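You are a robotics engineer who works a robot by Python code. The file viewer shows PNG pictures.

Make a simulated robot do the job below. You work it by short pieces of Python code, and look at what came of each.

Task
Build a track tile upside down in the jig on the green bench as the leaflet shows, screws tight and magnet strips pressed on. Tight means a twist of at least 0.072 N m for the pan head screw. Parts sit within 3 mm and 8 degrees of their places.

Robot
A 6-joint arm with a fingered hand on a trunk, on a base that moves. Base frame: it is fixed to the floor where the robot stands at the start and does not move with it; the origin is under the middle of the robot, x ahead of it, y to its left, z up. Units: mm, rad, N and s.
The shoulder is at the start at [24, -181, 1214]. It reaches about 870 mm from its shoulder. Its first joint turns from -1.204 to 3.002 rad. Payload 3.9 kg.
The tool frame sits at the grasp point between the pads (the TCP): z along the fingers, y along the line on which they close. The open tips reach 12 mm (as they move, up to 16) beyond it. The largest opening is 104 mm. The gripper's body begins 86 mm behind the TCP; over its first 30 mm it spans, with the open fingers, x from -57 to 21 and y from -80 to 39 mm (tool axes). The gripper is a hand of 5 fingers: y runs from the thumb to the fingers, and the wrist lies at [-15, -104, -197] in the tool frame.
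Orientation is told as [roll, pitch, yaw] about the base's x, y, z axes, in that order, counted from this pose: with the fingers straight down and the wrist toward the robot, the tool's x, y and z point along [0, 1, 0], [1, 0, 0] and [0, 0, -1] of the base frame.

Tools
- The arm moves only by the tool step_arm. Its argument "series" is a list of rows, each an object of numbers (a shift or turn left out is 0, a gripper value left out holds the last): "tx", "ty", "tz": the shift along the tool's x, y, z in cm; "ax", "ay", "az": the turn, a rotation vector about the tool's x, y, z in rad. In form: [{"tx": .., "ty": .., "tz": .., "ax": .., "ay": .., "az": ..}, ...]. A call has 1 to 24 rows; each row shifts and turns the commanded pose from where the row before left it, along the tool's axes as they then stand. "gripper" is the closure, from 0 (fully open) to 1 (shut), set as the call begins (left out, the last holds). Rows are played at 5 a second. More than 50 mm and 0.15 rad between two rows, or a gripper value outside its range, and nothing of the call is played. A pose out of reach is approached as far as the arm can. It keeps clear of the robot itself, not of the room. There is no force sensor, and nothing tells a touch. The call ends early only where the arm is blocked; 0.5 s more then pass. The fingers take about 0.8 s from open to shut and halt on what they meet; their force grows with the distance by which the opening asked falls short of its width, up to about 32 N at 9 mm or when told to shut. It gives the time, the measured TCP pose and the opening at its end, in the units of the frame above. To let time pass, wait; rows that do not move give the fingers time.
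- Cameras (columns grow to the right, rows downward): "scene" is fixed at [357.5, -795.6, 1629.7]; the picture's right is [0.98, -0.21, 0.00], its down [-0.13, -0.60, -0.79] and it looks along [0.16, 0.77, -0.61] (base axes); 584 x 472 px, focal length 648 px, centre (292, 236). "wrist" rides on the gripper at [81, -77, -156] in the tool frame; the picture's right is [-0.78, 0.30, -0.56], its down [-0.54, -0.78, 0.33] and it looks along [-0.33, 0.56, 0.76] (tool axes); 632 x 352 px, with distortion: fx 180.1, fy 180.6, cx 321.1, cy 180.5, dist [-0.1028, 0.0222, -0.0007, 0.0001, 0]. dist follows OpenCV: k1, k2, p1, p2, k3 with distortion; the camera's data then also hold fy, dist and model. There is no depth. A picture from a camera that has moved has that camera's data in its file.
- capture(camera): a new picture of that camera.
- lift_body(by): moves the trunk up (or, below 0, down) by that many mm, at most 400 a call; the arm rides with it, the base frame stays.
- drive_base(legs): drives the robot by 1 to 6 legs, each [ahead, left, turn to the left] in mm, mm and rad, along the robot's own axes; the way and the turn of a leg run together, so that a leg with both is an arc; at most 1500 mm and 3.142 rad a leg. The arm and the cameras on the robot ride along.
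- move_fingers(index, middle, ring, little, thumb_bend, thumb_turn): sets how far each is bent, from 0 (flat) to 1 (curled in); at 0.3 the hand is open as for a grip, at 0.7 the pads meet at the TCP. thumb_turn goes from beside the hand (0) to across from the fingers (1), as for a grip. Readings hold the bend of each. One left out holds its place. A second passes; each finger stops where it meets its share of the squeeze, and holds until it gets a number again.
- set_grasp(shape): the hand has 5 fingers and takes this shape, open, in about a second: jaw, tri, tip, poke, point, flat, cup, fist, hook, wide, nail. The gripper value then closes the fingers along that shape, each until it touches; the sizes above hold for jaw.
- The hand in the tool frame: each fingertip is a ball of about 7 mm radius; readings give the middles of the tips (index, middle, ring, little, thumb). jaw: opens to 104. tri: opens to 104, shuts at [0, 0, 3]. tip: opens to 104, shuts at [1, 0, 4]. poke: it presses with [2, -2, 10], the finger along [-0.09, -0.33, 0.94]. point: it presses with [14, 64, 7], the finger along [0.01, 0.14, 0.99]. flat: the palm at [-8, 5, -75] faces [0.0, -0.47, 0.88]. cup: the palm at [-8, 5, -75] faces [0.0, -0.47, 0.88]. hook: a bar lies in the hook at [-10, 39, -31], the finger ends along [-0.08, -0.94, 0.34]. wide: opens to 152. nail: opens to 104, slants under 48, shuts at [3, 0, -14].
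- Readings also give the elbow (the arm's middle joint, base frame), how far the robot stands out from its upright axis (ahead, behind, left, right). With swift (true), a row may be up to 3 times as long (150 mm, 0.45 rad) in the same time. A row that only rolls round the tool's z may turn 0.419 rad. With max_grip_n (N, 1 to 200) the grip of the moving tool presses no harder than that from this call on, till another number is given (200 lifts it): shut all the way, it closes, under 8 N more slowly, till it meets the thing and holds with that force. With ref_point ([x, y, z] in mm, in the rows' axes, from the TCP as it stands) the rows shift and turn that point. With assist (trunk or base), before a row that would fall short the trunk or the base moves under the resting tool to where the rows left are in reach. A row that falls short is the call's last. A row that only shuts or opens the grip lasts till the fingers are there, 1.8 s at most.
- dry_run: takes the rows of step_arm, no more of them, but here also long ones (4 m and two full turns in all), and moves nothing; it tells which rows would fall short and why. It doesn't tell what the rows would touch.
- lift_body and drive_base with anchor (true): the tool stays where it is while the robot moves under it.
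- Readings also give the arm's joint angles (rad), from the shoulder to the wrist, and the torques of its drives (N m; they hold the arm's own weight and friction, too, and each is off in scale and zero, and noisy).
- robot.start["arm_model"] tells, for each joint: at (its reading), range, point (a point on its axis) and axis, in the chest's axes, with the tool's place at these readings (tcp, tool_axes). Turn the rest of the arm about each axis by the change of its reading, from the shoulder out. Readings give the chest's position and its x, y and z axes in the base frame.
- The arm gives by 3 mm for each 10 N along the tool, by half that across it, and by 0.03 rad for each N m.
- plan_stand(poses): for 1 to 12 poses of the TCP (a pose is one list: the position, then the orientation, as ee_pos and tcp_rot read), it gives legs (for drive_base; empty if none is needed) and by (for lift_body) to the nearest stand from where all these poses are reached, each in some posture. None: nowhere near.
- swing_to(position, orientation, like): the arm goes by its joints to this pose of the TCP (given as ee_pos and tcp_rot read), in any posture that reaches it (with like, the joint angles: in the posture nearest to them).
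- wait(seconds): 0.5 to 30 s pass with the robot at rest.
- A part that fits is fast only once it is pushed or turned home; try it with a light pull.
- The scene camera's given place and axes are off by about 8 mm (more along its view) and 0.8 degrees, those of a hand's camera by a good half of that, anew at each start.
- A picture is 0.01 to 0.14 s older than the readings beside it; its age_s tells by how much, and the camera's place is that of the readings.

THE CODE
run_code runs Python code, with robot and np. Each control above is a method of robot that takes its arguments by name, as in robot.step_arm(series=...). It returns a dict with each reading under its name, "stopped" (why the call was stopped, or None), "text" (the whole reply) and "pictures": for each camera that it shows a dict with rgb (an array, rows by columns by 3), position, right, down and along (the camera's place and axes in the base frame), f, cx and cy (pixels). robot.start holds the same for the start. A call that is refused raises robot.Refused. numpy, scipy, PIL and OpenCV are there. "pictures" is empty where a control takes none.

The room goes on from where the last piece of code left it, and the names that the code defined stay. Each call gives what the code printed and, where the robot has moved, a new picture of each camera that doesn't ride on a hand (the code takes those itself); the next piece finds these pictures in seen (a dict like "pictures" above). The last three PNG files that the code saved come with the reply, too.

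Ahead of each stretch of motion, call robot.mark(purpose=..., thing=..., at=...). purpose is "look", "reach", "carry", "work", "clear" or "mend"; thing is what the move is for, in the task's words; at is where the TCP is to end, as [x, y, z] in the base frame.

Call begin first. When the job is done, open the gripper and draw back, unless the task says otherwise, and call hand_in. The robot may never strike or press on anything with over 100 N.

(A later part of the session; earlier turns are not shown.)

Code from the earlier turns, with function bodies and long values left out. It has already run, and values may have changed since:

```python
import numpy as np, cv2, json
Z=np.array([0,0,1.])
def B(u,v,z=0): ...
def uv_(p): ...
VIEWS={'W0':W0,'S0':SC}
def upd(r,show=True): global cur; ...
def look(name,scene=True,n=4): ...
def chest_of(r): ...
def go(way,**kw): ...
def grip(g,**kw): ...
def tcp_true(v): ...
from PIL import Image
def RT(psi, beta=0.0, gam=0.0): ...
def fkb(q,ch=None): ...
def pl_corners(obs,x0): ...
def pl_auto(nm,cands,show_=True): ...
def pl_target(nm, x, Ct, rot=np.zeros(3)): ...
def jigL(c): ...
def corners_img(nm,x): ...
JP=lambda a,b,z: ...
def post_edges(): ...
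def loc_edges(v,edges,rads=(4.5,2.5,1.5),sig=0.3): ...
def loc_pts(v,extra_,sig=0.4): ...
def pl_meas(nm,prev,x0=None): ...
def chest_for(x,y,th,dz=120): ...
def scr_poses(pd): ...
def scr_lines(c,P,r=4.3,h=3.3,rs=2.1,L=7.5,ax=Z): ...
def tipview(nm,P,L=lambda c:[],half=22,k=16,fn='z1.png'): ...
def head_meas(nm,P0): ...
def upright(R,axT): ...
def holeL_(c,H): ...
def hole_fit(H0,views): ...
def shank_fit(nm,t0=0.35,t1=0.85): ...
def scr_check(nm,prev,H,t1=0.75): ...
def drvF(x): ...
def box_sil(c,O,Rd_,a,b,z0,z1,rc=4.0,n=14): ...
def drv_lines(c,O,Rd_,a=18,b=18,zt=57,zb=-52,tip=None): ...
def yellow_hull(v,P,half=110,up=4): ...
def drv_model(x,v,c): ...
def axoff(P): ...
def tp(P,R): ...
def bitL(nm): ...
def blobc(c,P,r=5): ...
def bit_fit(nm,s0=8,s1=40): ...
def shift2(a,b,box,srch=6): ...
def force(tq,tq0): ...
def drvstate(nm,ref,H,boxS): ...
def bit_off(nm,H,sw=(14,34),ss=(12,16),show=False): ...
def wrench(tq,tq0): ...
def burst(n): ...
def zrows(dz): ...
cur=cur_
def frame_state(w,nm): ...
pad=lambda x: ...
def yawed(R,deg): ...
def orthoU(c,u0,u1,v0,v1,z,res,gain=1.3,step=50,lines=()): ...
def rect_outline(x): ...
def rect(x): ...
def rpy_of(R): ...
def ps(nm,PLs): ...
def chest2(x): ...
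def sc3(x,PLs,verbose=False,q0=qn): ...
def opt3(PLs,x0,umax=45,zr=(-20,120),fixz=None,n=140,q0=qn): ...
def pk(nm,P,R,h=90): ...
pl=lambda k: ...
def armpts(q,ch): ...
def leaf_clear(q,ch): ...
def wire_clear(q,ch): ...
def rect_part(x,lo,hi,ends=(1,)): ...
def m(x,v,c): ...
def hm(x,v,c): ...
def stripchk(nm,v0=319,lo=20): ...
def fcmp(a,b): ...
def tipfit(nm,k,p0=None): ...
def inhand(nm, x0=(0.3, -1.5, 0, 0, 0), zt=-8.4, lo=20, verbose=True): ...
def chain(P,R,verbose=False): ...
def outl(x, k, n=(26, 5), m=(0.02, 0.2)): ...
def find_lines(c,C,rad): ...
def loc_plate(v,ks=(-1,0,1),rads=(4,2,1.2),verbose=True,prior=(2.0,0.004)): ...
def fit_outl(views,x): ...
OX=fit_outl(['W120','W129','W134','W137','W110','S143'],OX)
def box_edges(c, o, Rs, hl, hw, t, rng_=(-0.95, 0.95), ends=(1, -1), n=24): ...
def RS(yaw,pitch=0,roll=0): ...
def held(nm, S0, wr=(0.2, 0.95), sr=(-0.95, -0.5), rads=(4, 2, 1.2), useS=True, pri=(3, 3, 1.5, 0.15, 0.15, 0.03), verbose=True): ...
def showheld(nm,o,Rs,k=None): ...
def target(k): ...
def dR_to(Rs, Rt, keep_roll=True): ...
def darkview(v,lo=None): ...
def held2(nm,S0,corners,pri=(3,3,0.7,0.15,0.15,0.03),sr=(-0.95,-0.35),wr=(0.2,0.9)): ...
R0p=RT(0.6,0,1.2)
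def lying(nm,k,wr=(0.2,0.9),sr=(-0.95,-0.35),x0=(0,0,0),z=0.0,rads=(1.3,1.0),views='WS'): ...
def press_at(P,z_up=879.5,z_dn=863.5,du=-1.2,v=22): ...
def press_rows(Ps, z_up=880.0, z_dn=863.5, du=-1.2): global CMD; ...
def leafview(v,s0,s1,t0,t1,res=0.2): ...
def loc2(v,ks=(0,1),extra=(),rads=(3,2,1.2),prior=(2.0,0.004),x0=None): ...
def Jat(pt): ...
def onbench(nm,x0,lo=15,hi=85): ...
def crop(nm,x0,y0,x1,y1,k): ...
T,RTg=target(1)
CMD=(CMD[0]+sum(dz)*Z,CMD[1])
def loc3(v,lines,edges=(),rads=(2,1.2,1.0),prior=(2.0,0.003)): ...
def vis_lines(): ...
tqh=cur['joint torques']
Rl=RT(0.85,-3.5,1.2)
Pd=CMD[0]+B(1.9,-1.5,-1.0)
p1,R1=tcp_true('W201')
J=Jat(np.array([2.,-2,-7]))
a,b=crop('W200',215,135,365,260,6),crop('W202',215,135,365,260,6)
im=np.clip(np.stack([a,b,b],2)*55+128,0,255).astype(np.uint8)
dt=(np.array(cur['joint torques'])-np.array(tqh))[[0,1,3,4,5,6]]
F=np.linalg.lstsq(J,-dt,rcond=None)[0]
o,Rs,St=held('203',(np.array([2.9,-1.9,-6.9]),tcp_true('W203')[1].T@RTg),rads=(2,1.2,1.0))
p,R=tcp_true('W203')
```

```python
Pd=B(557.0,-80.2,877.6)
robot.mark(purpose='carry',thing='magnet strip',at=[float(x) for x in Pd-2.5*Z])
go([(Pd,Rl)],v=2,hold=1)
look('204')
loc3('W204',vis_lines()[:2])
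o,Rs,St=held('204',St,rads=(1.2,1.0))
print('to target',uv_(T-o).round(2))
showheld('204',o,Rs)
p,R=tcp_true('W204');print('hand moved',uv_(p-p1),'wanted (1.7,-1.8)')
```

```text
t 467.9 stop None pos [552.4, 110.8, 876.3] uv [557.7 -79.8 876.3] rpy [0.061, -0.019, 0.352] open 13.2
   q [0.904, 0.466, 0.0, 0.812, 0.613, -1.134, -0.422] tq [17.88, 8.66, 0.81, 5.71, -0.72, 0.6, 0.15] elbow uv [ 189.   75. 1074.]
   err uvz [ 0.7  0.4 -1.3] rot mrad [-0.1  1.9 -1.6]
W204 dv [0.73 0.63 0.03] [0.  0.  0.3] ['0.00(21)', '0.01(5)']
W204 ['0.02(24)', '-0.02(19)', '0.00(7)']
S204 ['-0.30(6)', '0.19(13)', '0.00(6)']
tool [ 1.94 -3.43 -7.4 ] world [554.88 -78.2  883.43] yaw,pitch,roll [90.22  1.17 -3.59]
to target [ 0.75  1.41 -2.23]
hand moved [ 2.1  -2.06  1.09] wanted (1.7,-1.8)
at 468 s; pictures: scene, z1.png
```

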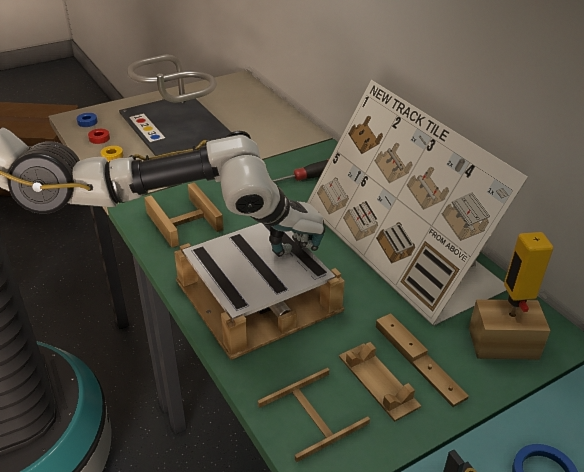

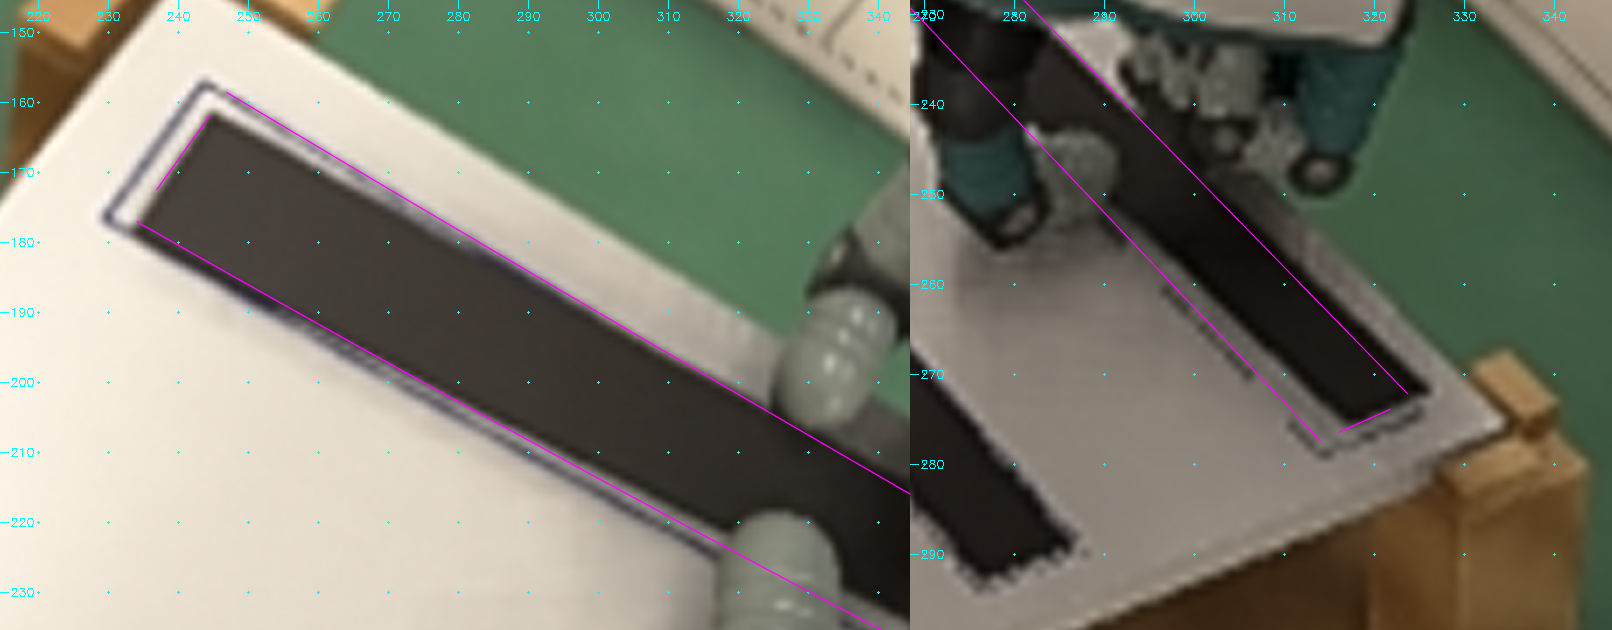

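```python
p,R=tcp_true('W204')
S0=(np.array([2.3,-2.2,-7.0]),R.T@RS(92.5,1.0,0))
o,Rs,St=held('204',S0,rads=(1.3,1.0,1.0),wr=(0.55,0.95))
print('to target',uv_(T-o).round(2),'ends',uv_(o+87.8*Rs[:,0]-T-87.8*RTg[:,0]).round(1),uv_(o-87.8*Rs[:,0]-T+87.8*RTg[:,0]).round(1))
showheld('204',o,Rs)
dt=(np.array(cur['joint torques'])-np.array(tqh))[[0,1,3,4,5,6]];F=np.linalg.lstsq(J,-dt,rcond=None)[0];print(dt.round(2),uv_(F).round(1),cur['fingertips'])
```

```text
W204 ['0.08(22)', '0.14(19)', '-0.01(7)']
S204 ['0.03(14)', '0.00(14)', '0.00(7)']
tool [ 1.94 -1.91 -7.08] world [556.4  -78.16 883.14] yaw,pitch,roll [92.98  1.3   4.54]
to target [-0.78  1.37 -1.94] ends [-2.8 -1.5 -0.1] [ 4.4 -1.2  3.9]
[ 0.58 -1.58 -0.33  0.01 -0.1   0.01] [-1.4 -1.5  0.4] [[3.2, 14.2, -12.5], [-8.8, -2.2, -58.4], [-24.5, -4.4, -64.8], [-37.1, -4.7, -71.4], [1.5, -15.9, -14.5]]
at 468 s; pictures: z1.png
```

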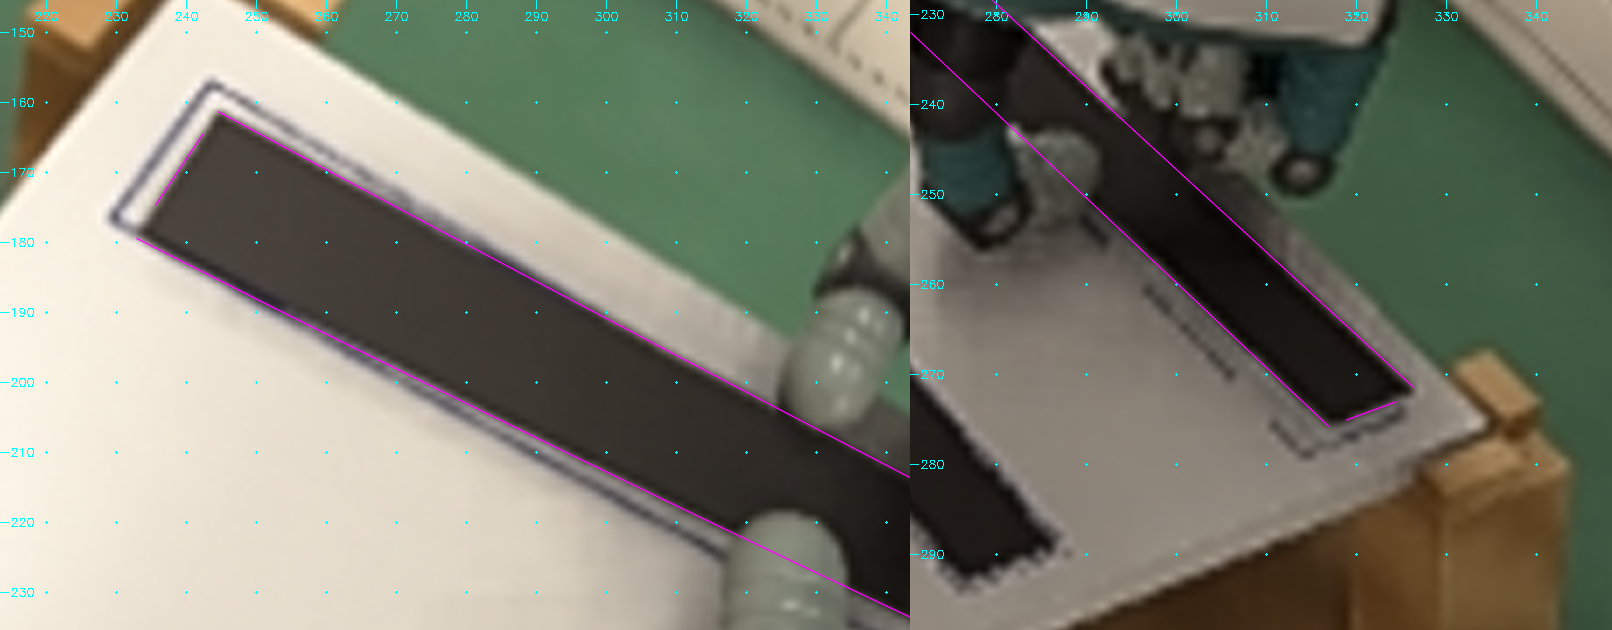

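```python
Pobj=CMD[0]+CMD[1]@np.array([2.0,-1.9,-7.1])
Rl=RT(0.85-2.3,-4.7,1.2)
Pd=Pobj+B(-0.5,0.9,1.2)-Rl@np.array([2.0,-1.9,-7.1])
go([(Pd,Rl)],v=2,w=0.03,hold=1)
look('205')
loc3('W205',vis_lines()[:2])
p,R=tcp_true('W205')
o,Rs,St=held('205',St,rads=(1.3,1.0,1.0))
print('to target',uv_(T-o).round(2),'ends',uv_(o+87.8*Rs[:,0]-T-87.8*RTg[:,0]).round(1),uv_(o-87.8*Rs[:,0]-T+87.8*RTg[:,0]).round(1),cur['fingertips'])
showheld('205',o,Rs)
```

```text
t 469.1 stop None pos [551.7, 110.7, 878.7] uv [557.  -79.6 878.7] rpy [0.085, -0.018, 0.316] open 13.3
   q [0.883, 0.471, 0.0, 0.846, 0.613, -1.14, -0.361] tq [18.18, 9.02, 0.86, 6.11, -0.78, 0.68, 0.12] elbow uv [ 186.   73. 1069.]
   err uvz [ 0.6 -0.4 -0.1] rot mrad [3.  2.8 3.1]
W205 dv [0.76 0.72 0.03] [0.1 0.  0.3] ['-0.00(20)', '0.01(5)']
W205 ['0.05(24)', '0.00(24)', '0.01(7)']
S205 ['-0.00(14)', '-0.10(14)', '0.01(7)']
tool [ 1.37 -2.93 -9.44] world [553.58 -77.96 886.85] yaw,pitch,roll [91.39 -0.29  4.93]
to target [ 2.04  1.17 -5.65] ends [-3.2 -1.2  6.1] [-0.9 -1.1  5.2] [[3.2, 14.2, -12.5], [-8.8, -2.2, -58.4], [-24.5, -4.4, -64.8], [-37.1, -4.7, -71.4], [1.5, -15.9, -14.5]]
at 469 s; pictures: scene, z1.png
```

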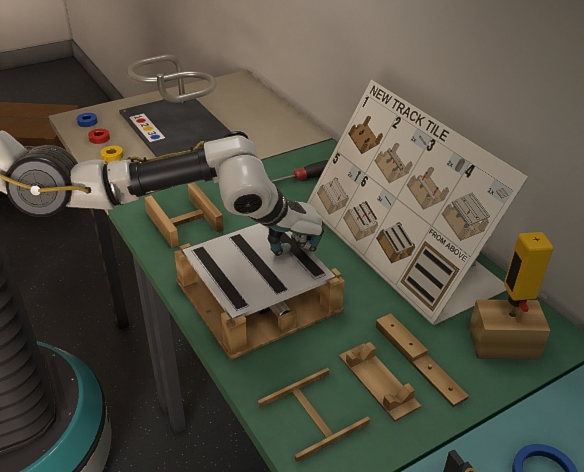

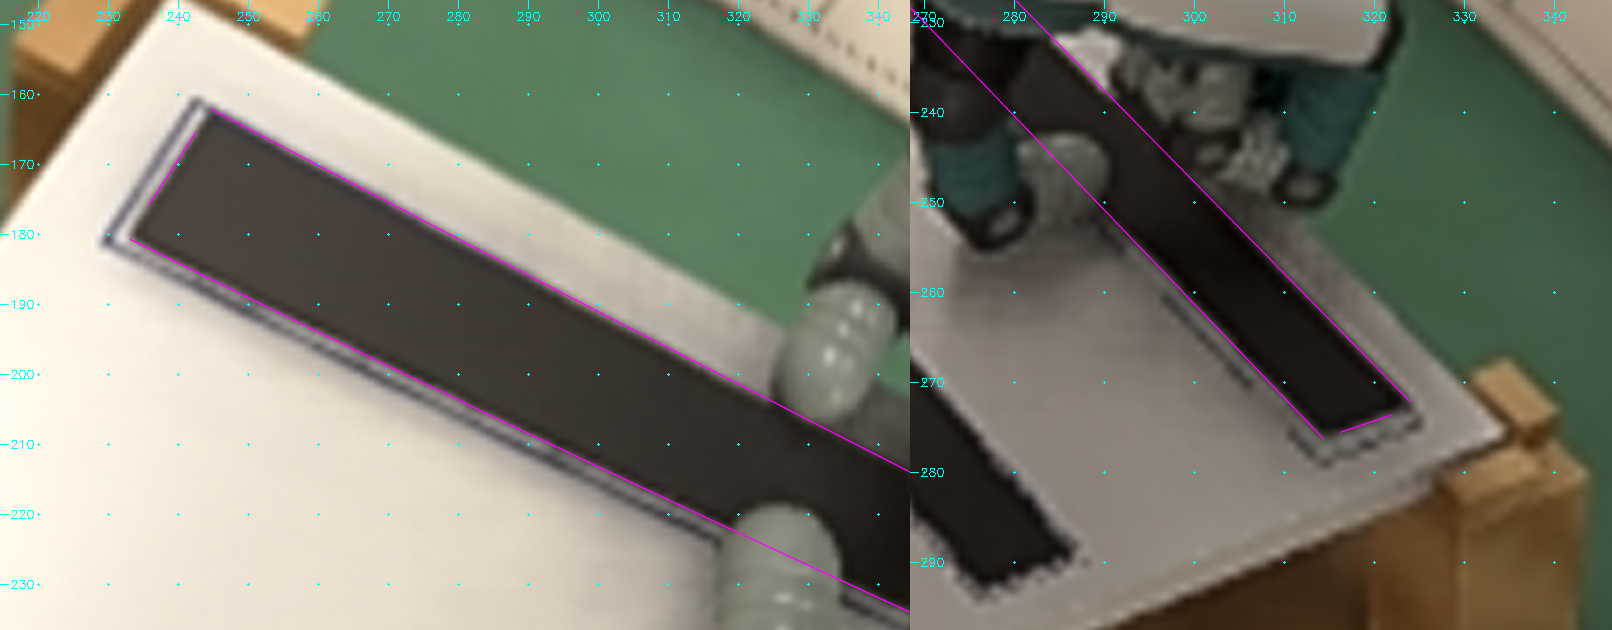

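```python
o,Rs,St2=held('205',(np.array([2.0,-1.9,-7.1]),St[1]),rads=(1.3,1.0,1.0),pri=(3,3,0.03,0.15,0.15,0.03))
print('to target',uv_(T-o).round(2),'ends',uv_(o+87.8*Rs[:,0]-T-87.8*RTg[:,0]).round(1),uv_(o-87.8*Rs[:,0]-T+87.8*RTg[:,0]).round(1))
print('hand moved',uv_(p-p1))
```

```text
W205 ['-0.01(24)', '0.11(24)', '-0.00(7)']
S205 ['0.08(14)', '-0.21(14)', '-0.04(7)']
tool [ 1.66 -1.8  -7.1 ] world [554.76 -77.5  884.57] yaw,pitch,roll [90.95  0.76  2.93]
to target [ 0.86  0.72 -3.37] ends [-1.4 -0.7  2.2] [-0.4 -0.7  4.5]
hand moved [ 0.31 -1.04  2.48]
at 469 s; pictures: none, as the robot has not moved
```

```python
Pd=CMD[0]+B(0.4,0.8,-4.2)
Rl2=RT(0.85-2.55,-4.9,1.2)
go([(Pd,Rl2)],v=2,hold=1)
dt=(np.array(cur['joint torques'])-np.array(tqh))[[0,1,3,4,5,6]];F=np.linalg.lstsq(J,-dt,rcond=None)[0];print(dt.round(2),uv_(F).round(1),cur['fingertips'])
look('206')
loc3('W206',vis_lines())
x,o,Rs=lying('206',1,rads=(1.3,1.0))
showheld('206',o,Rs)
p,R=tcp_true('W206');print('strip in tool',R.T@(o-p))
```

```text
t 470.4 stop None pos [552.9, 112.1, 874.2] uv [558.6 -78.7 874.2] rpy [0.083, -0.022, 0.306] open 13.3
   q [0.888, 0.466, 0.0, 0.827, 0.606, -1.126, -0.363] tq [16.94, 9.33, 0.87, 5.83, -0.56, 0.45, 0.17] elbow uv [ 188.   70. 1071.]
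   err uvz [ 1.8 -0.3 -0.4] rot mrad [-2.6 -1.  -2.6]
[-0.36 -0.91 -0.21  0.17 -0.25  0.03] [ 0.4 -1.4  0.3] [[3.2, 14.2, -12.5], [-8.8, -2.2, -58.4], [-24.5, -4.4, -64.8], [-37.1, -4.7, -71.4], [1.5, -15.9, -14.5]]
W206 dv [1.51 0.89 0.42] [0.1 0.3 1.5] ['0.00(19)', '-0.11(5)', '-0.00(9)', '0.09(5)']
W206 ['-0.94(8)', '0.19(13)', '0.01(7)']
S206 ['0.19(14)', '-0.27(14)', '-0.00(7)']
lying du,dv,yaw [ 0.21 -0.54  0.77]
strip in tool [ 1.89 -2.42 -6.78]
at 470 s; pictures: scene, z1.png
```

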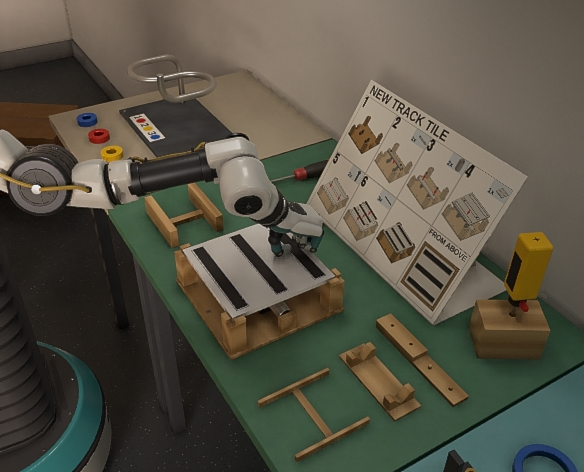

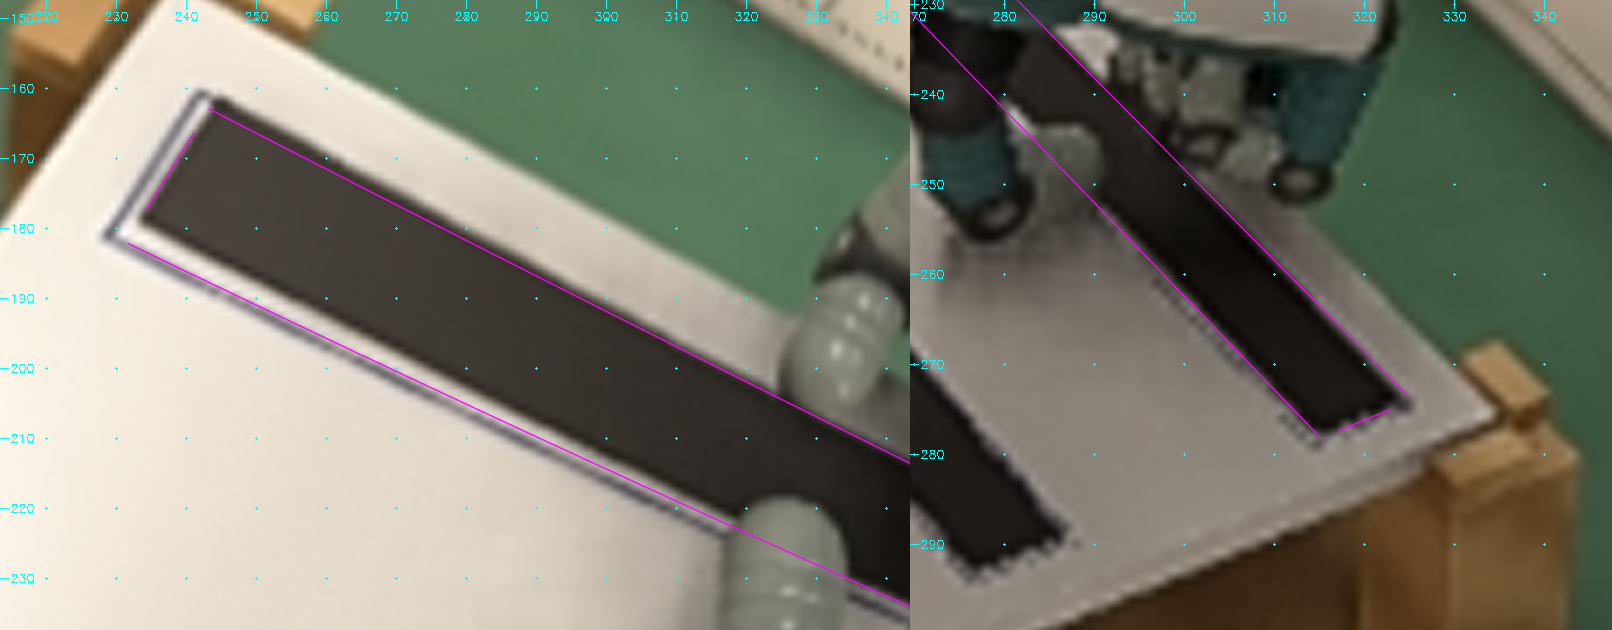

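```python
x,o,Rs=lying('206',1,x0=(1.2,-0.4,0),rads=(1.0,1.0))
showheld('206',o,Rs)
print('strip in tool',R.T@(o-p))
```

```text
W206 ['0.29(24)', '-0.21(24)', '-0.01(7)']
S206 ['0.20(14)', '-0.30(14)', '-0.20(7)']
lying du,dv,yaw [ 1.09 -0.56 -0.32]
strip in tool [ 1.91 -1.55 -6.75]
at 470 s; pictures: z1.png
```

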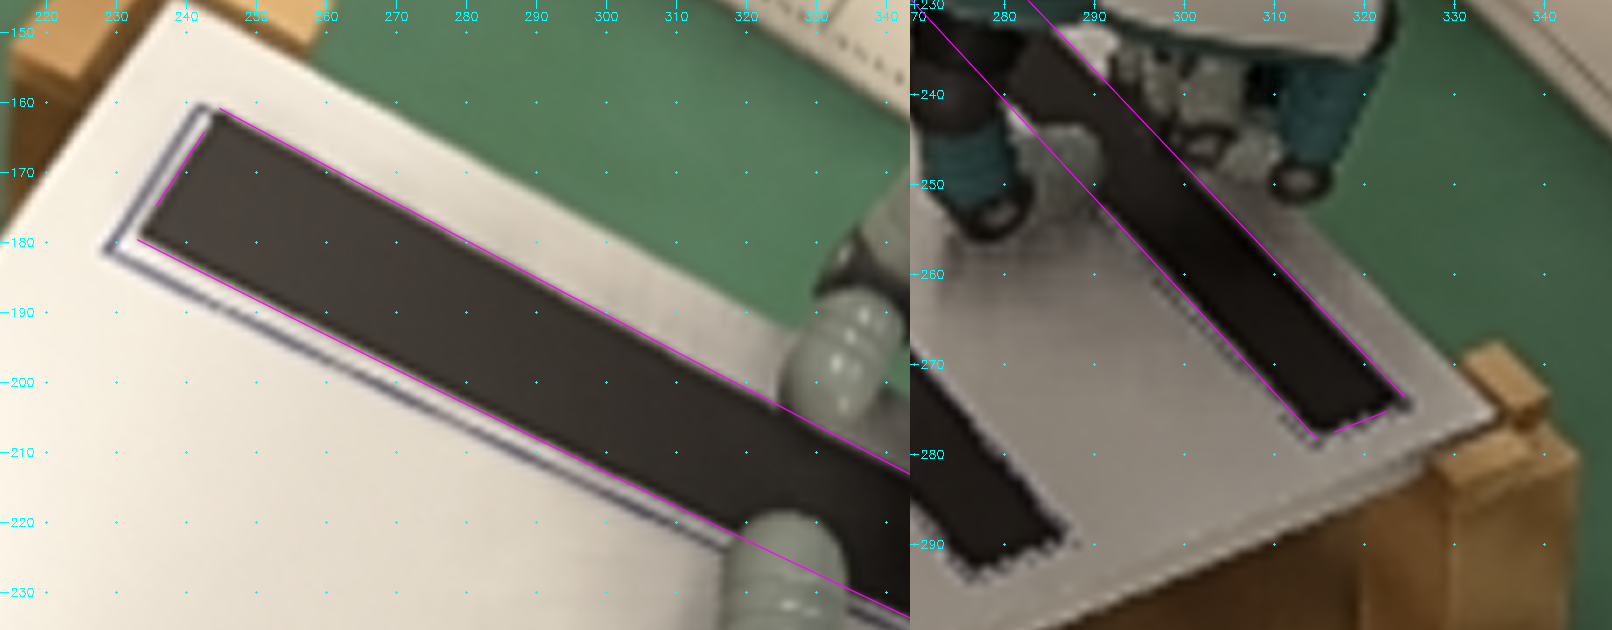

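```python
robot.mark(purpose='clear',thing='magnet strip',at=[float(x) for x in CMD[0]+8*Z])
grip(0.765,n=2)
Pu=T-R0p@np.array([3,-1,0.])+B(-0.2,0,0);Pu[2]=882
go([(CMD[0]+7*Z,CMD[1]),(Pu,R0p)],v=6,w=0.06,blend=1)
robot.mark(purpose='work',thing='magnet strip',at=[float(x) for x in Pu-8*Z])
grip(1.0,max_grip_n=24,n=2)
look('207')
loc3('W207',vis_lines())
x,o,Rs=lying('207',1,x0=(1.1,-0.5,-0.3),rads=(1.0,1.0))
showheld('207',o,Rs)
p,R=tcp_true('W207');print('strip top in tool',R.T@(o+2*Z-p))
go([(Pu+B(0,0,-7),R0p),(Pu+B(-5.5,-1,-36),R0p)],v=8,blend=1,dry=True)
```

```text
t 472.0 stop None pos [552.7, 112.3, 874.2] uv [558.5 -78.4 874.2] rpy [0.083, -0.02, 0.306] open 24.3
   q [0.888, 0.466, 0.0, 0.827, 0.606, -1.126, -0.361] tq [17.53, 9.54, 0.64, 5.68, -0.71, 0.58, 0.16] elbow uv [ 188.   70. 1071.]
   tips [[3.8, 19.4, -14.3], [-8.7, -4.2, -47.3], [-25.1, -7.2, -56.3], [-36.2, -7.7, -62.6], [1.6, -20.5, -15.2]] [0.71, 0.93, 0.95, 0.96, 0.5, 1.0]
t 473.4 stop None pos [551.4, 111.3, 880.8] uv [557.  -79.  880.8] rpy [0.006, -0.023, 0.35] open 24.3
   q [0.86, 0.456, 0.0, 0.899, 0.553, -1.141, -0.387] tq [18.18, 10.34, 0.72, 5.37, -0.72, 0.68, 0.13] elbow uv [ 182.   77. 1060.]
   err uvz [ 0.5  0.8 -1.2] rot mrad [ 6.  -2.  -0.3]
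t 475.3 stop None pos [551.1, 111.0, 880.6] uv [556.6 -79.1 880.6] rpy [0.0, -0.018, 0.35] open 0.0
   q [0.86, 0.454, 0.0, 0.899, 0.543, -1.145, -0.386] tq [17.42, 9.76, 1.07, 5.78, -0.83, 0.63, 0.16] elbow uv [ 183.   78. 1063.]
   tips [[4.4, 2.9, -14.4], [-7.8, -4.4, -49.7], [-25.1, -7.8, -58.3], [-35.6, -7.6, -63.4], [2.5, -6.5, -15.1]] [0.77, 0.95, 0.97, 0.98, 0.51, 1.0]
W207 dv [ 0.5   0.16 -0.6 ] [-0.   0.1  0.2] ['-0.00(20)', '-0.10(5)', '-0.01(9)', '0.21(5)']
W207 ['0.20(24)', '-0.19(24)', '-0.02(7)']
S207 ['0.13(14)', '-0.22(14)', '-0.11(7)']
lying du,dv,yaw [ 1.04 -0.48 -0.33]
strip top in tool [ 2.26 -0.31 -2.67]
[556. -80. 879.] [ 0.86  0.46  0.87  0.56 -1.13 -0.4 ] e0.0 sv54 elbow [ 185.   75. 1063.]
[556. -80. 872.] [ 0.86  0.46  0.86  0.56 -1.11 -0.41] e0.0 sv52 elbow [ 185.   76. 1062.]
[555. -80. 866.] [ 0.86  0.45  0.85  0.56 -1.09 -0.42] e0.0 sv52 elbow [ 184.   76. 1061.]
[553. -80. 859.] [ 0.85  0.45  0.84  0.57 -1.08 -0.42] e0.0 sv51 elbow [ 183.   77. 1060.]
[552. -81. 853.] [ 0.85  0.45  0.82  0.57 -1.06 -0.43] e0.0 sv50 elbow [ 183.   77. 1058.]
[551. -81. 848.] [ 0.84  0.45  0.81  0.58 -1.05 -0.44] e0.0 sv49 elbow [ 182.   78. 1058.]
[551. -81. 846.] [ 0.84  0.45  0.81  0.58 -1.05 -0.44] e0.0 sv48 elbow [ 182.   78. 1057.]
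7 every row is in reach
fingertips at the last pose, as now bent (base frame): [[548.0, 112.0, 859.0], [545.0, 98.0, 895.0], [548.0, 81.0, 903.0], [551.0, 70.0, 909.0], [541.0, 107.0, 860.0]]
at 475 s; pictures: scene, z1.png
```

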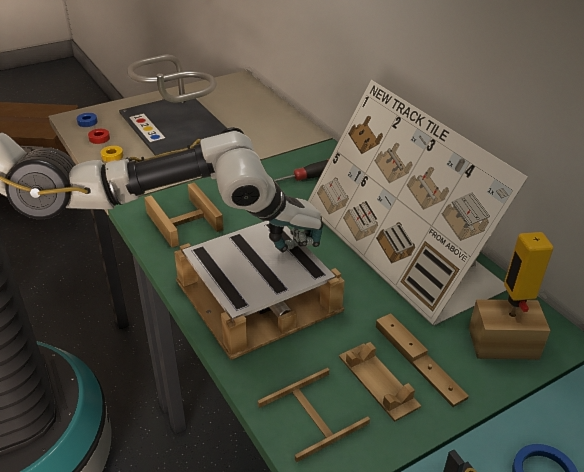

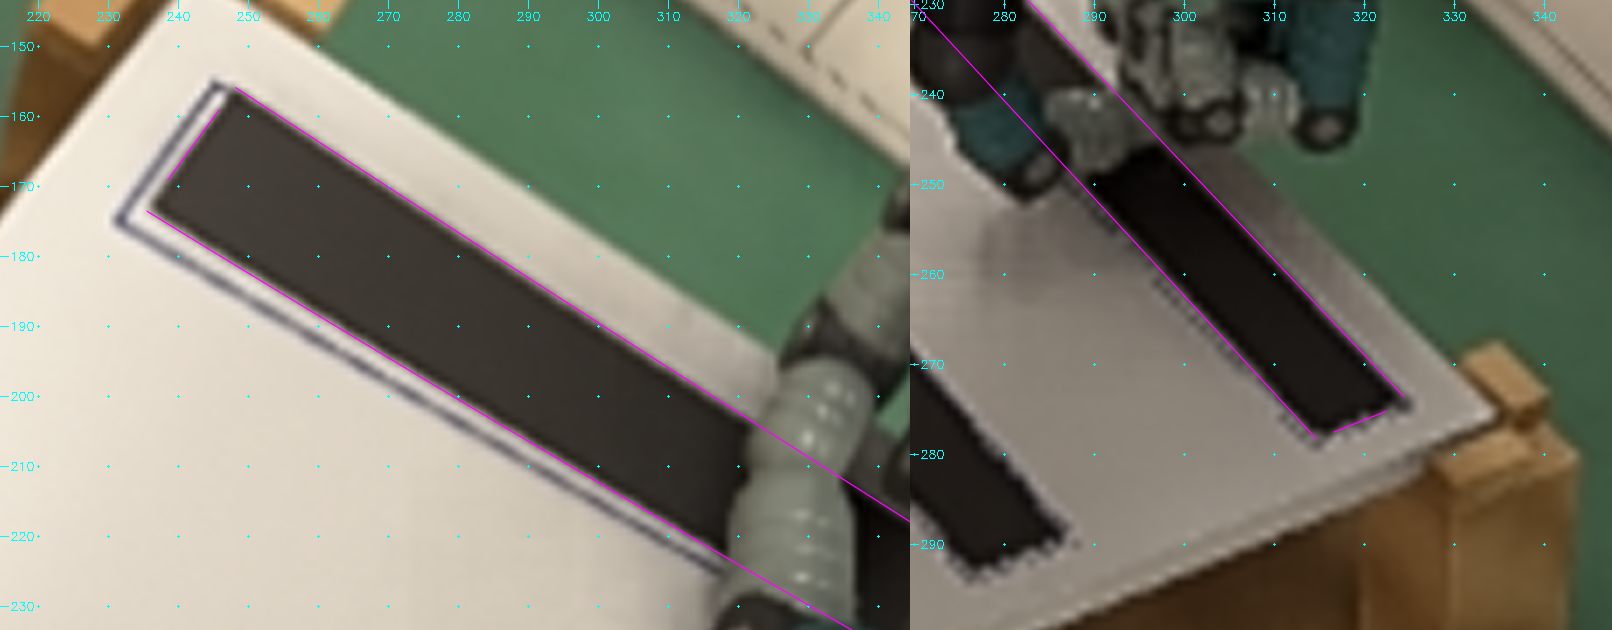

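```python
tqh=cur['joint torques']
go([(Pu+B(0,0,-7),R0p),(Pu+B(-5.5,-1,-37),R0p)],v=5,blend=1,hold=6)
print(cur['fingertips'],force(cur['joint torques'],tqh)[0])
look('208')
loc3('W208',vis_lines())
x,o,Rs=lying('208',1,x0=(1.1,-0.5,-0.3),rads=(1.0,1.0))
showheld('208',o,Rs)
p,R=tcp_true('W208');print('strip top in tool',R.T@(o+2*Z-p))
```

```text
t 478.7 stop None pos [553.9, 109.6, 872.9] uv [558.7 -81.4 872.9] rpy [-0.005, -0.057, 0.351] open 1.7
   q [0.864, 0.456, 0.0, 0.841, 0.574, -1.07, -0.426] tq [-4.97, 3.94, 0.74, -7.72, -2.02, -2.44, -0.32] elbow uv [ 183.   78. 1062.]
   err uvz [ 7.8 -0.6 27.9] rot mrad [ -4.6 -36.1   0.3]
[[5.5, 4.6, -16.1], [-8.6, -1.9, -59.0], [-24.9, -4.4, -66.2], [-36.9, -5.0, -69.7], [2.6, -7.0, -17.4]] [-2.18  2.81 36.77]
W208 dv [ 0.89 -0.07 -0.21] [-0.1  0.1  1.2] ['0.00(21)', '-0.10(5)', '0.01(9)', '0.19(5)']
W208 ['0.21(24)', '-0.19(24)', '-0.01(7)']
S208 ['0.10(14)', '-0.30(14)', '0.20(7)']
lying du,dv,yaw [ 1.   -0.5  -0.34]
strip top in tool [  3.09   0.24 -10.19]
at 479 s; pictures: scene, z1.png
```

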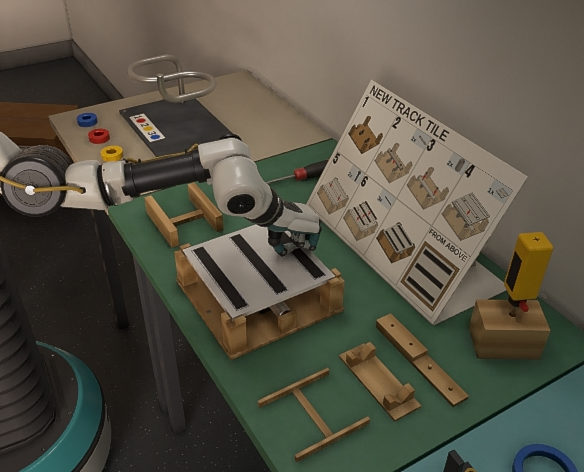

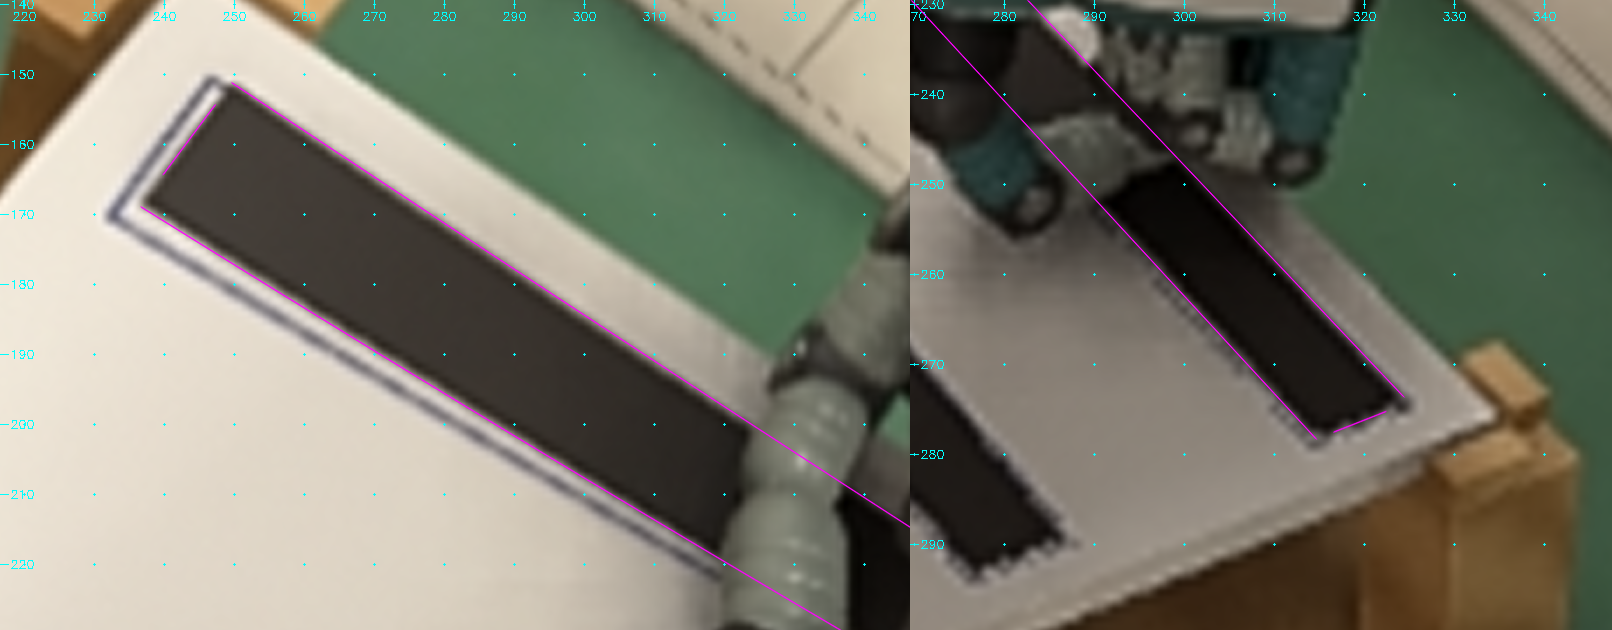

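```python
robot.mark(purpose='work',thing='magnet strip (light pull to check)',at=[float(x) for x in Pu-4*Z])
go([(Pu+B(0,0,-7),R0p),(Pu+B(0.3,0,-1),R0p)],v=10,blend=1,show=False)
grip(0.765,n=1,max_grip_n=16)
tqu=cur['joint torques']
Pn=Pu+B(0.3,0,0);Pn[2]=872.0
go([(Pn,R0p)],v=5)
print(force(cur['joint torques'],tqu)[0])
look('209');loc3('W209',vis_lines());x,o,Rs=lying('209',1,x0=(1.0,-0.5,-0.3),rads=(1.0,1.0))
p,R=tcp_true('W209');st=R.T@(o-p);print('strip in tool',st)
```

```text
t 481.5 stop None pos [551.1, 111.2, 880.8] uv [556.6 -79.  880.8] rpy [0.0, -0.022, 0.351] open 24.7
   q [0.86, 0.456, 0.0, 0.899, 0.546, -1.141, -0.386] tq [17.42, 9.46, 0.82, 5.81, -0.82, 0.61, 0.15] elbow uv [ 182.   78. 1064.]
   tips [[1.8, 20.1, -14.2], [-9.6, -2.5, -47.1], [-25.1, -6.9, -56.3], [-36.3, -7.5, -62.4], [2.3, -19.3, -15.5]] [0.71, 0.93, 0.95, 0.96, 0.5, 1.0]
t 482.6 stop None pos [551.3, 109.8, 873.2] uv [556.4 -80.3 873.2] rpy [0.0, -0.023, 0.349] open 25.0
   q [0.859, 0.452, 0.0, 0.874, 0.548, -1.117, -0.398] tq [15.88, 6.89, 0.89, 4.41, -0.55, 0.26, 0.1] elbow uv [ 181.   78. 1058.]
   err uvz [-0.4 -0.6  1.2] rot mrad [ 0.  -2.1 -1.5]
[-1.88 -1.87  3.94]
W209 dv [-0.27  1.11 -0.58] [0.1 0.2 0.3] ['0.01(21)', '-0.12(5)', '0.02(9)', '0.18(5)']
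W209 ['0.21(24)', '-0.09(24)', '-0.01(7)']
S209 ['0.10(14)', '-0.25(14)', '-0.00(7)']
lying du,dv,yaw [ 1.06 -0.46 -0.31]
strip in tool [ 2.9  -0.09 -7.97]
at 483 s; pictures: scene
```

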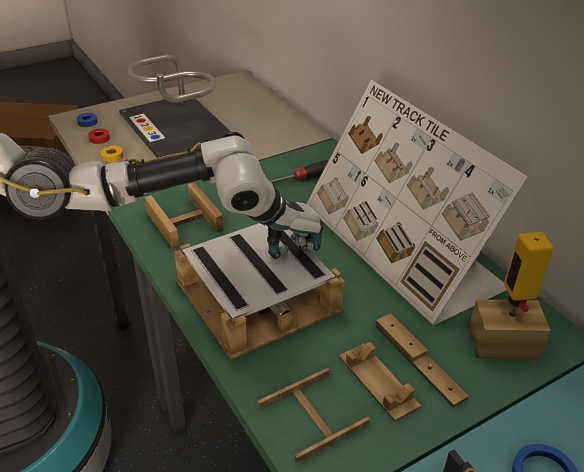

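```python
grip(1.0,max_grip_n=16,n=5)
look('210');loc3('W210',vis_lines());x,o,Rs=lying('210',1,x0=(1.0,-0.5,-0.3),rads=(1.0,1.0))
p0_,R=tcp_true('W210');print('strip in tool',R.T@(o-p0_),force(cur['joint torques'],tqu)[0])
dz=[2,2,2,2]
upd(robot.step_arm(series=zrows(dz)+[dict(tx=0.)]));CMD=(CMD[0]+sum(dz)*Z,CMD[1])
print(cur['fingertips'],force(cur['joint torques'],tqu)[0])
look('211');loc3('W211',vis_lines());x,o,Rs=lying('211',1,x0=(1.0,-0.5,-0.3),rads=(1.0,1.0))
p,R=tcp_true('W211');print('strip in tool',R.T@(o-p),'hand moved',uv_(p-p0_))
showheld('211',o,Rs)
```

```text
t 484.2 stop None pos [552.9, 111.9, 872.3] uv [558.6 -78.9 872.3] rpy [0.003, -0.025, 0.349] open 5.2
   q [0.862, 0.45, 0.0, 0.871, 0.548, -1.115, -0.4] tq [14.75, 9.42, 0.88, 3.72, -1.05, 0.06, 0.04] elbow uv [ 185.   78. 1061.]
   tips [[4.4, 6.1, -17.5], [-9.0, -2.9, -52.7], [-24.6, -6.8, -61.6], [-35.1, -8.1, -67.1], [3.2, -6.2, -19.6]] [0.77, 0.97, 0.99, 1.0, 1.0, 1.0]
W210 dv [-0.94 -0.21  0.88] [0.1 0.2 0.7] ['0.02(19)', '-0.10(5)', '0.00(9)', '0.19(5)']
W210 ['0.20(24)', '-0.10(24)', '0.02(7)']
S210 ['0.11(14)', '-0.30(14)', '-0.19(7)']
lying du,dv,yaw [ 1.01 -0.41 -0.34]
strip in tool [ 1.95 -0.93 -8.52] [0.7  0.87 4.24]
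t 485.5 stop None pos [550.8, 109.9, 877.7] uv [555.9 -80.1 877.7] rpy [-0.001, -0.02, 0.352] open 0.0
   q [0.852, 0.456, 0.0, 0.908, 0.548, -1.141, -0.384] tq [16.67, 10.15, 0.78, 5.9, -0.67, 0.53, 0.16] elbow uv [ 181.   76. 1062.]
[[5.0, 2.9, -13.8], [-8.7, -1.3, -58.1], [-24.8, -5.1, -65.1], [-36.8, -5.3, -71.7], [3.5, -6.1, -16.2]] [ 1.63  0.23 -0.16]
W211 dv [-0.02 -0.29 -1.29] [-0.2  0.   0.8] ['0.00(19)', '-0.10(5)', '-0.01(9)', '0.21(5)']
W211 ['0.20(24)', '-0.20(24)', '0.00(7)']
S211 ['0.10(14)', '-0.25(14)', '0.00(7)']
lying du,dv,yaw [ 1.08 -0.45 -0.33]
strip in tool [ 2.79  0.98 -2.56] hand moved [-1.99 -0.93  5.92]
at 486 s; pictures: scene, z1.png
```

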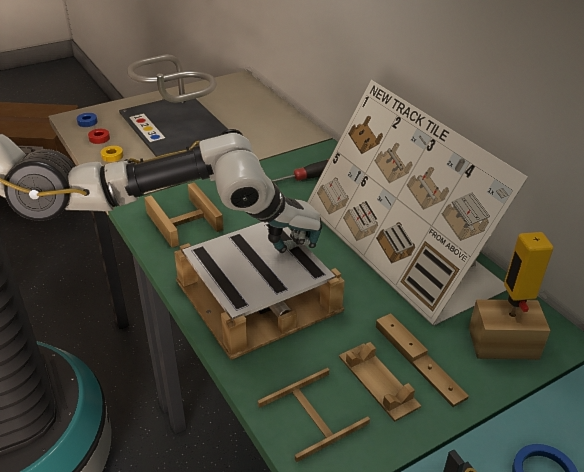

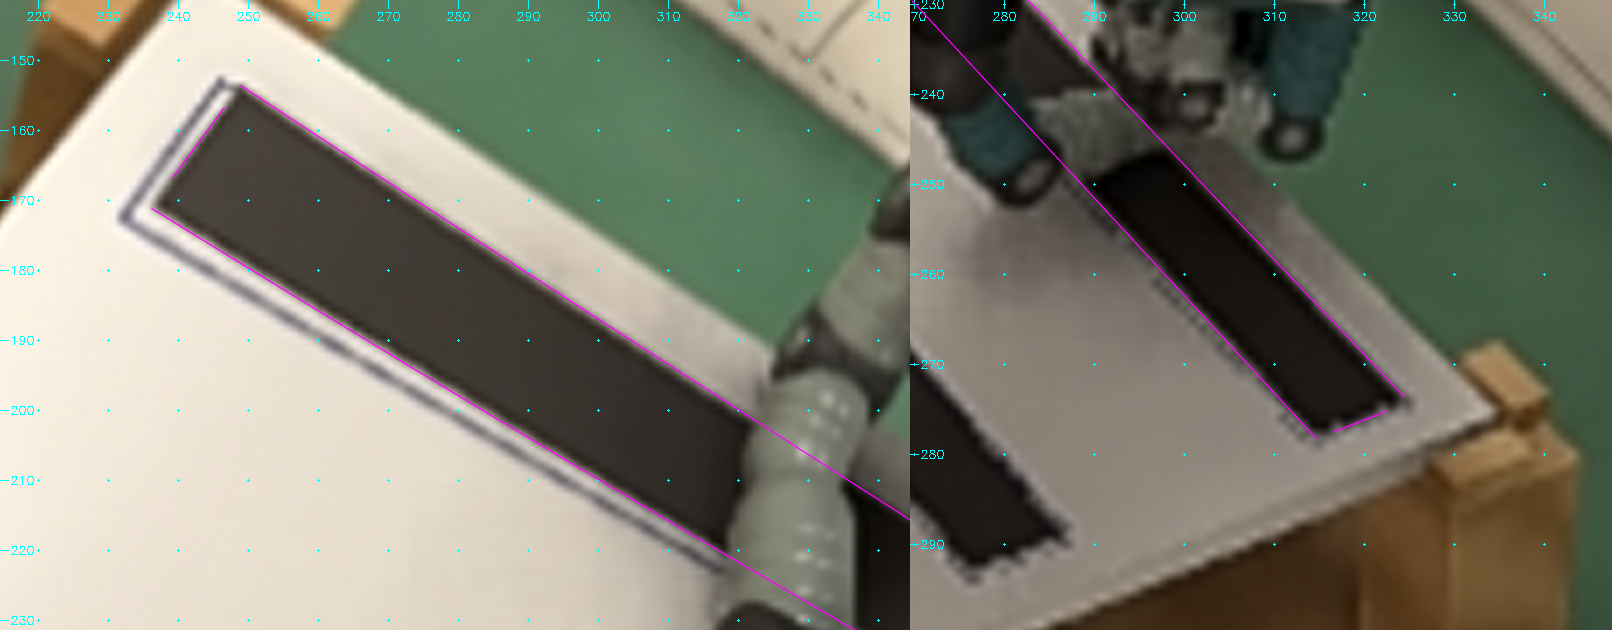

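```python
Tf_,_=target(-1)
Pf=Tf_-R0p@np.array([3,-1,0.])+B(-0.8,0,0);Pf[2]=881
robot.mark(purpose='work',thing='magnet strip (light pull to check)',at=[float(x) for x in Pf-9*Z])
go([(CMD[0]+B(-10,0,12),R0p),(Pf+B(12,0,11),R0p),(Pf,R0p)],v=35,blend=8,gripper=0.765,hold=1)
tqu=cur['joint torques']
look('212');loc3('W212',[C for k in(0,1) for C in outl(OX,k)[:2]])
x,o,Rs=lying('212',-1,x0=(1.0,0,0),rads=(1.3,1.0))
p,R=tcp_true('W212');print('strip in tool',R.T@(o-p))
showheld('212',o,Rs)
```

```text
t 488.1 stop None pos [409.4, 56.8, 880.3] uv [404.9 -83.  880.3] rpy [-0.001, -0.02, 0.352] open 24.9
   q [0.155, 0.874, 0.0, 1.698, 0.869, -1.105, 0.026] tq [9.62, 18.08, 0.84, 3.64, -1.3, 0.6, 0.14] elbow uv [ -10.  -21. 1035.]
   err uvz [ 0.3 -1.6 -0.7] rot mrad [-1.   0.9  1.5]
W212 dv [0. 0. 0.] [0. 0. 0.] ['nan(0)', 'nan(0)', 'nan(0)', 'nan(0)']
W212 ['0.11(24)', '-0.10(24)', '0.11(7)']
S212 ['0.01(13)', '-0.09(14)', '-0.30(7)']
lying du,dv,yaw [ 1.38  0.54 -0.15]
strip in tool [ 4.2   0.28 -1.4 ]
at 488 s; pictures: scene, z1.png
```

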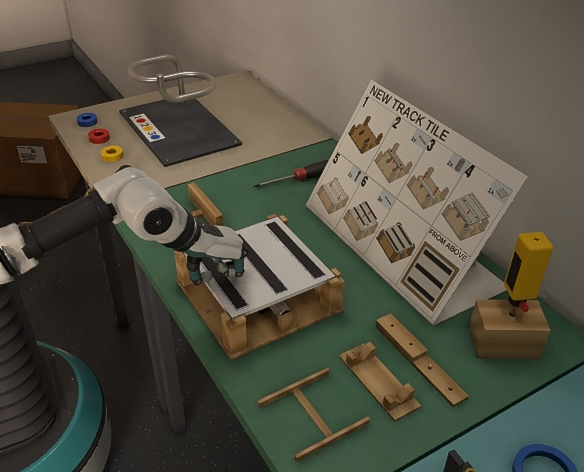

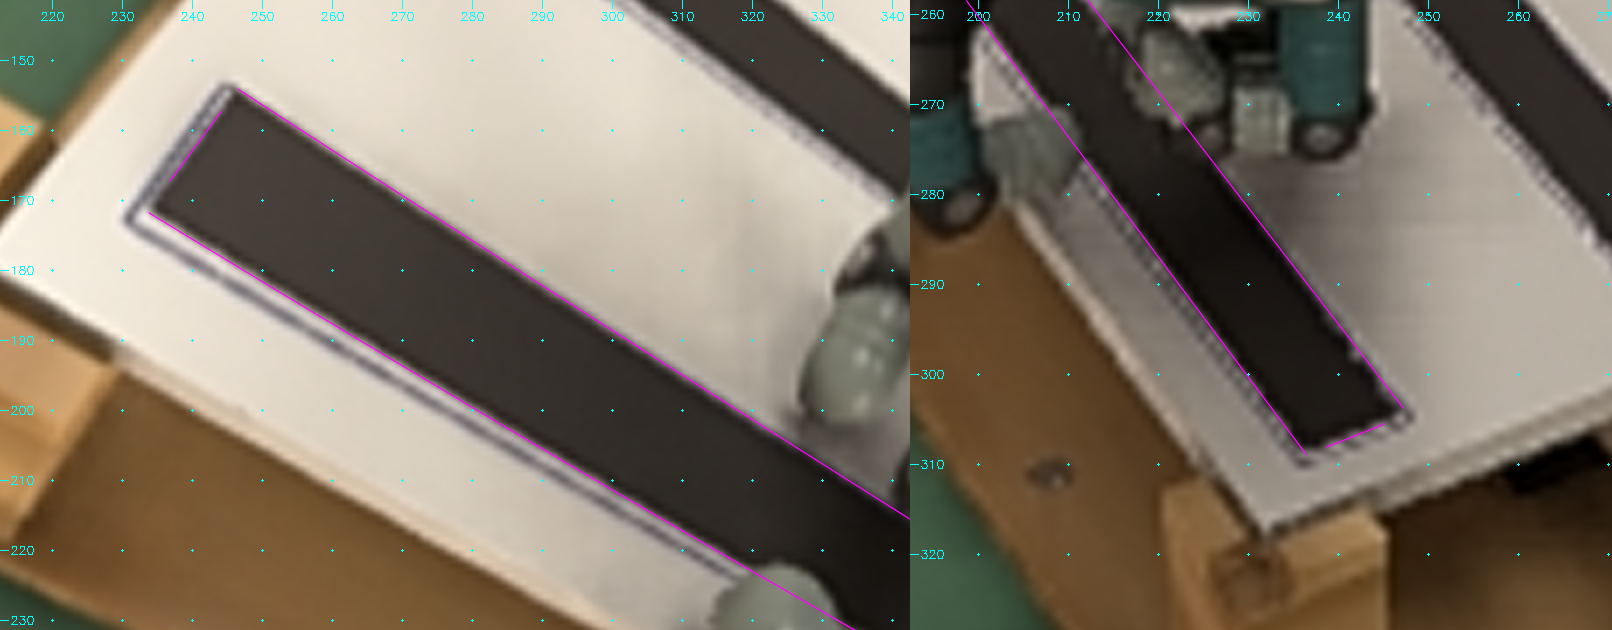

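```python
Pn=Pf+B(1.2,1.5,0);Pn[2]=871.9
go([(Pn+5*Z,R0p),(Pn,R0p)],v=5,blend=1)
print(force(cur['joint torques'],tqu)[0])
def fl():
    L=outl(OX,-1);return [L[0][-10:],L[1]]
look('213');loc3('W213',fl());x,o,Rs=lying('213',-1,x0=(1.2,0.3,0),rads=(1.0,1.0))
p,R=tcp_true('W213');print('strip in tool',R.T@(o-p))
grip(1.0,max_grip_n=16,n=5)
look('214');loc3('W214',fl());x,o,Rs=lying('214',-1,x0=(1.2,0.3,0),rads=(1.0,1.0))
p0_,R=tcp_true('W214');print('strip in tool',R.T@(o-p0_),force(cur['joint torques'],tqu)[0])
showheld('214',o,Rs)
```

```text
t 489.1 stop None pos [411.0, 58.9, 872.7] uv [407.1 -81.5 872.7] rpy [-0.001, -0.021, 0.352] open 25.3
   q [0.164, 0.848, 0.0, 1.679, 0.852, -1.103, 0.009] tq [8.19, 15.72, 0.74, 3.01, -0.77, 0.39, 0.14] elbow uv [  -4.  -16. 1026.]
   err uvz [ 1.3 -1.6  0.8] rot mrad [-1.  -0.1  1.5]
[-2.72 -1.62  5.19]
W213 dv [0.38 0.   0.17] [-0.1 -0.   0.3] ['-0.00(10)', 'nan(0)']
W213 ['0.09(24)', '-0.11(24)', '0.12(7)']
S213 ['-0.01(13)', '-0.21(14)', '-0.39(7)']
lying du,dv,yaw [1.04 0.53 0.08]
strip in tool [ 3.58 -0.54 -7.57]
t 490.7 stop None pos [411.8, 59.3, 872.1] uv [408.  -81.4 872.1] rpy [0.001, -0.021, 0.352] open 4.3
   q [0.166, 0.846, 0.0, 1.677, 0.852, -1.103, 0.007] tq [7.08, 16.93, 0.97, 2.81, -0.68, 0.01, 0.11] elbow uv [  -0.  -13. 1030.]
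   tips [[4.9, 4.9, -16.8], [-7.7, -3.9, -54.0], [-25.2, -7.3, -60.7], [-34.4, -8.3, -67.9], [4.8, -6.5, -18.2]] [0.77, 0.97, 0.99, 1.0, 1.0, 1.0]
W214 dv [0.12 0.   0.05] [-0.1 -0.   0.2] ['0.00(10)', 'nan(0)']
W214 ['0.20(24)', '-0.10(24)', '0.12(7)']
S214 ['0.00(14)', '-0.10(14)', '-0.59(7)']
lying du,dv,yaw [ 0.97 -0.01  0.1 ]
strip in tool [ 3.2  -1.89 -9.15] [ 2.64 -1.38  3.08]
at 491 s; pictures: scene, z1.png
```

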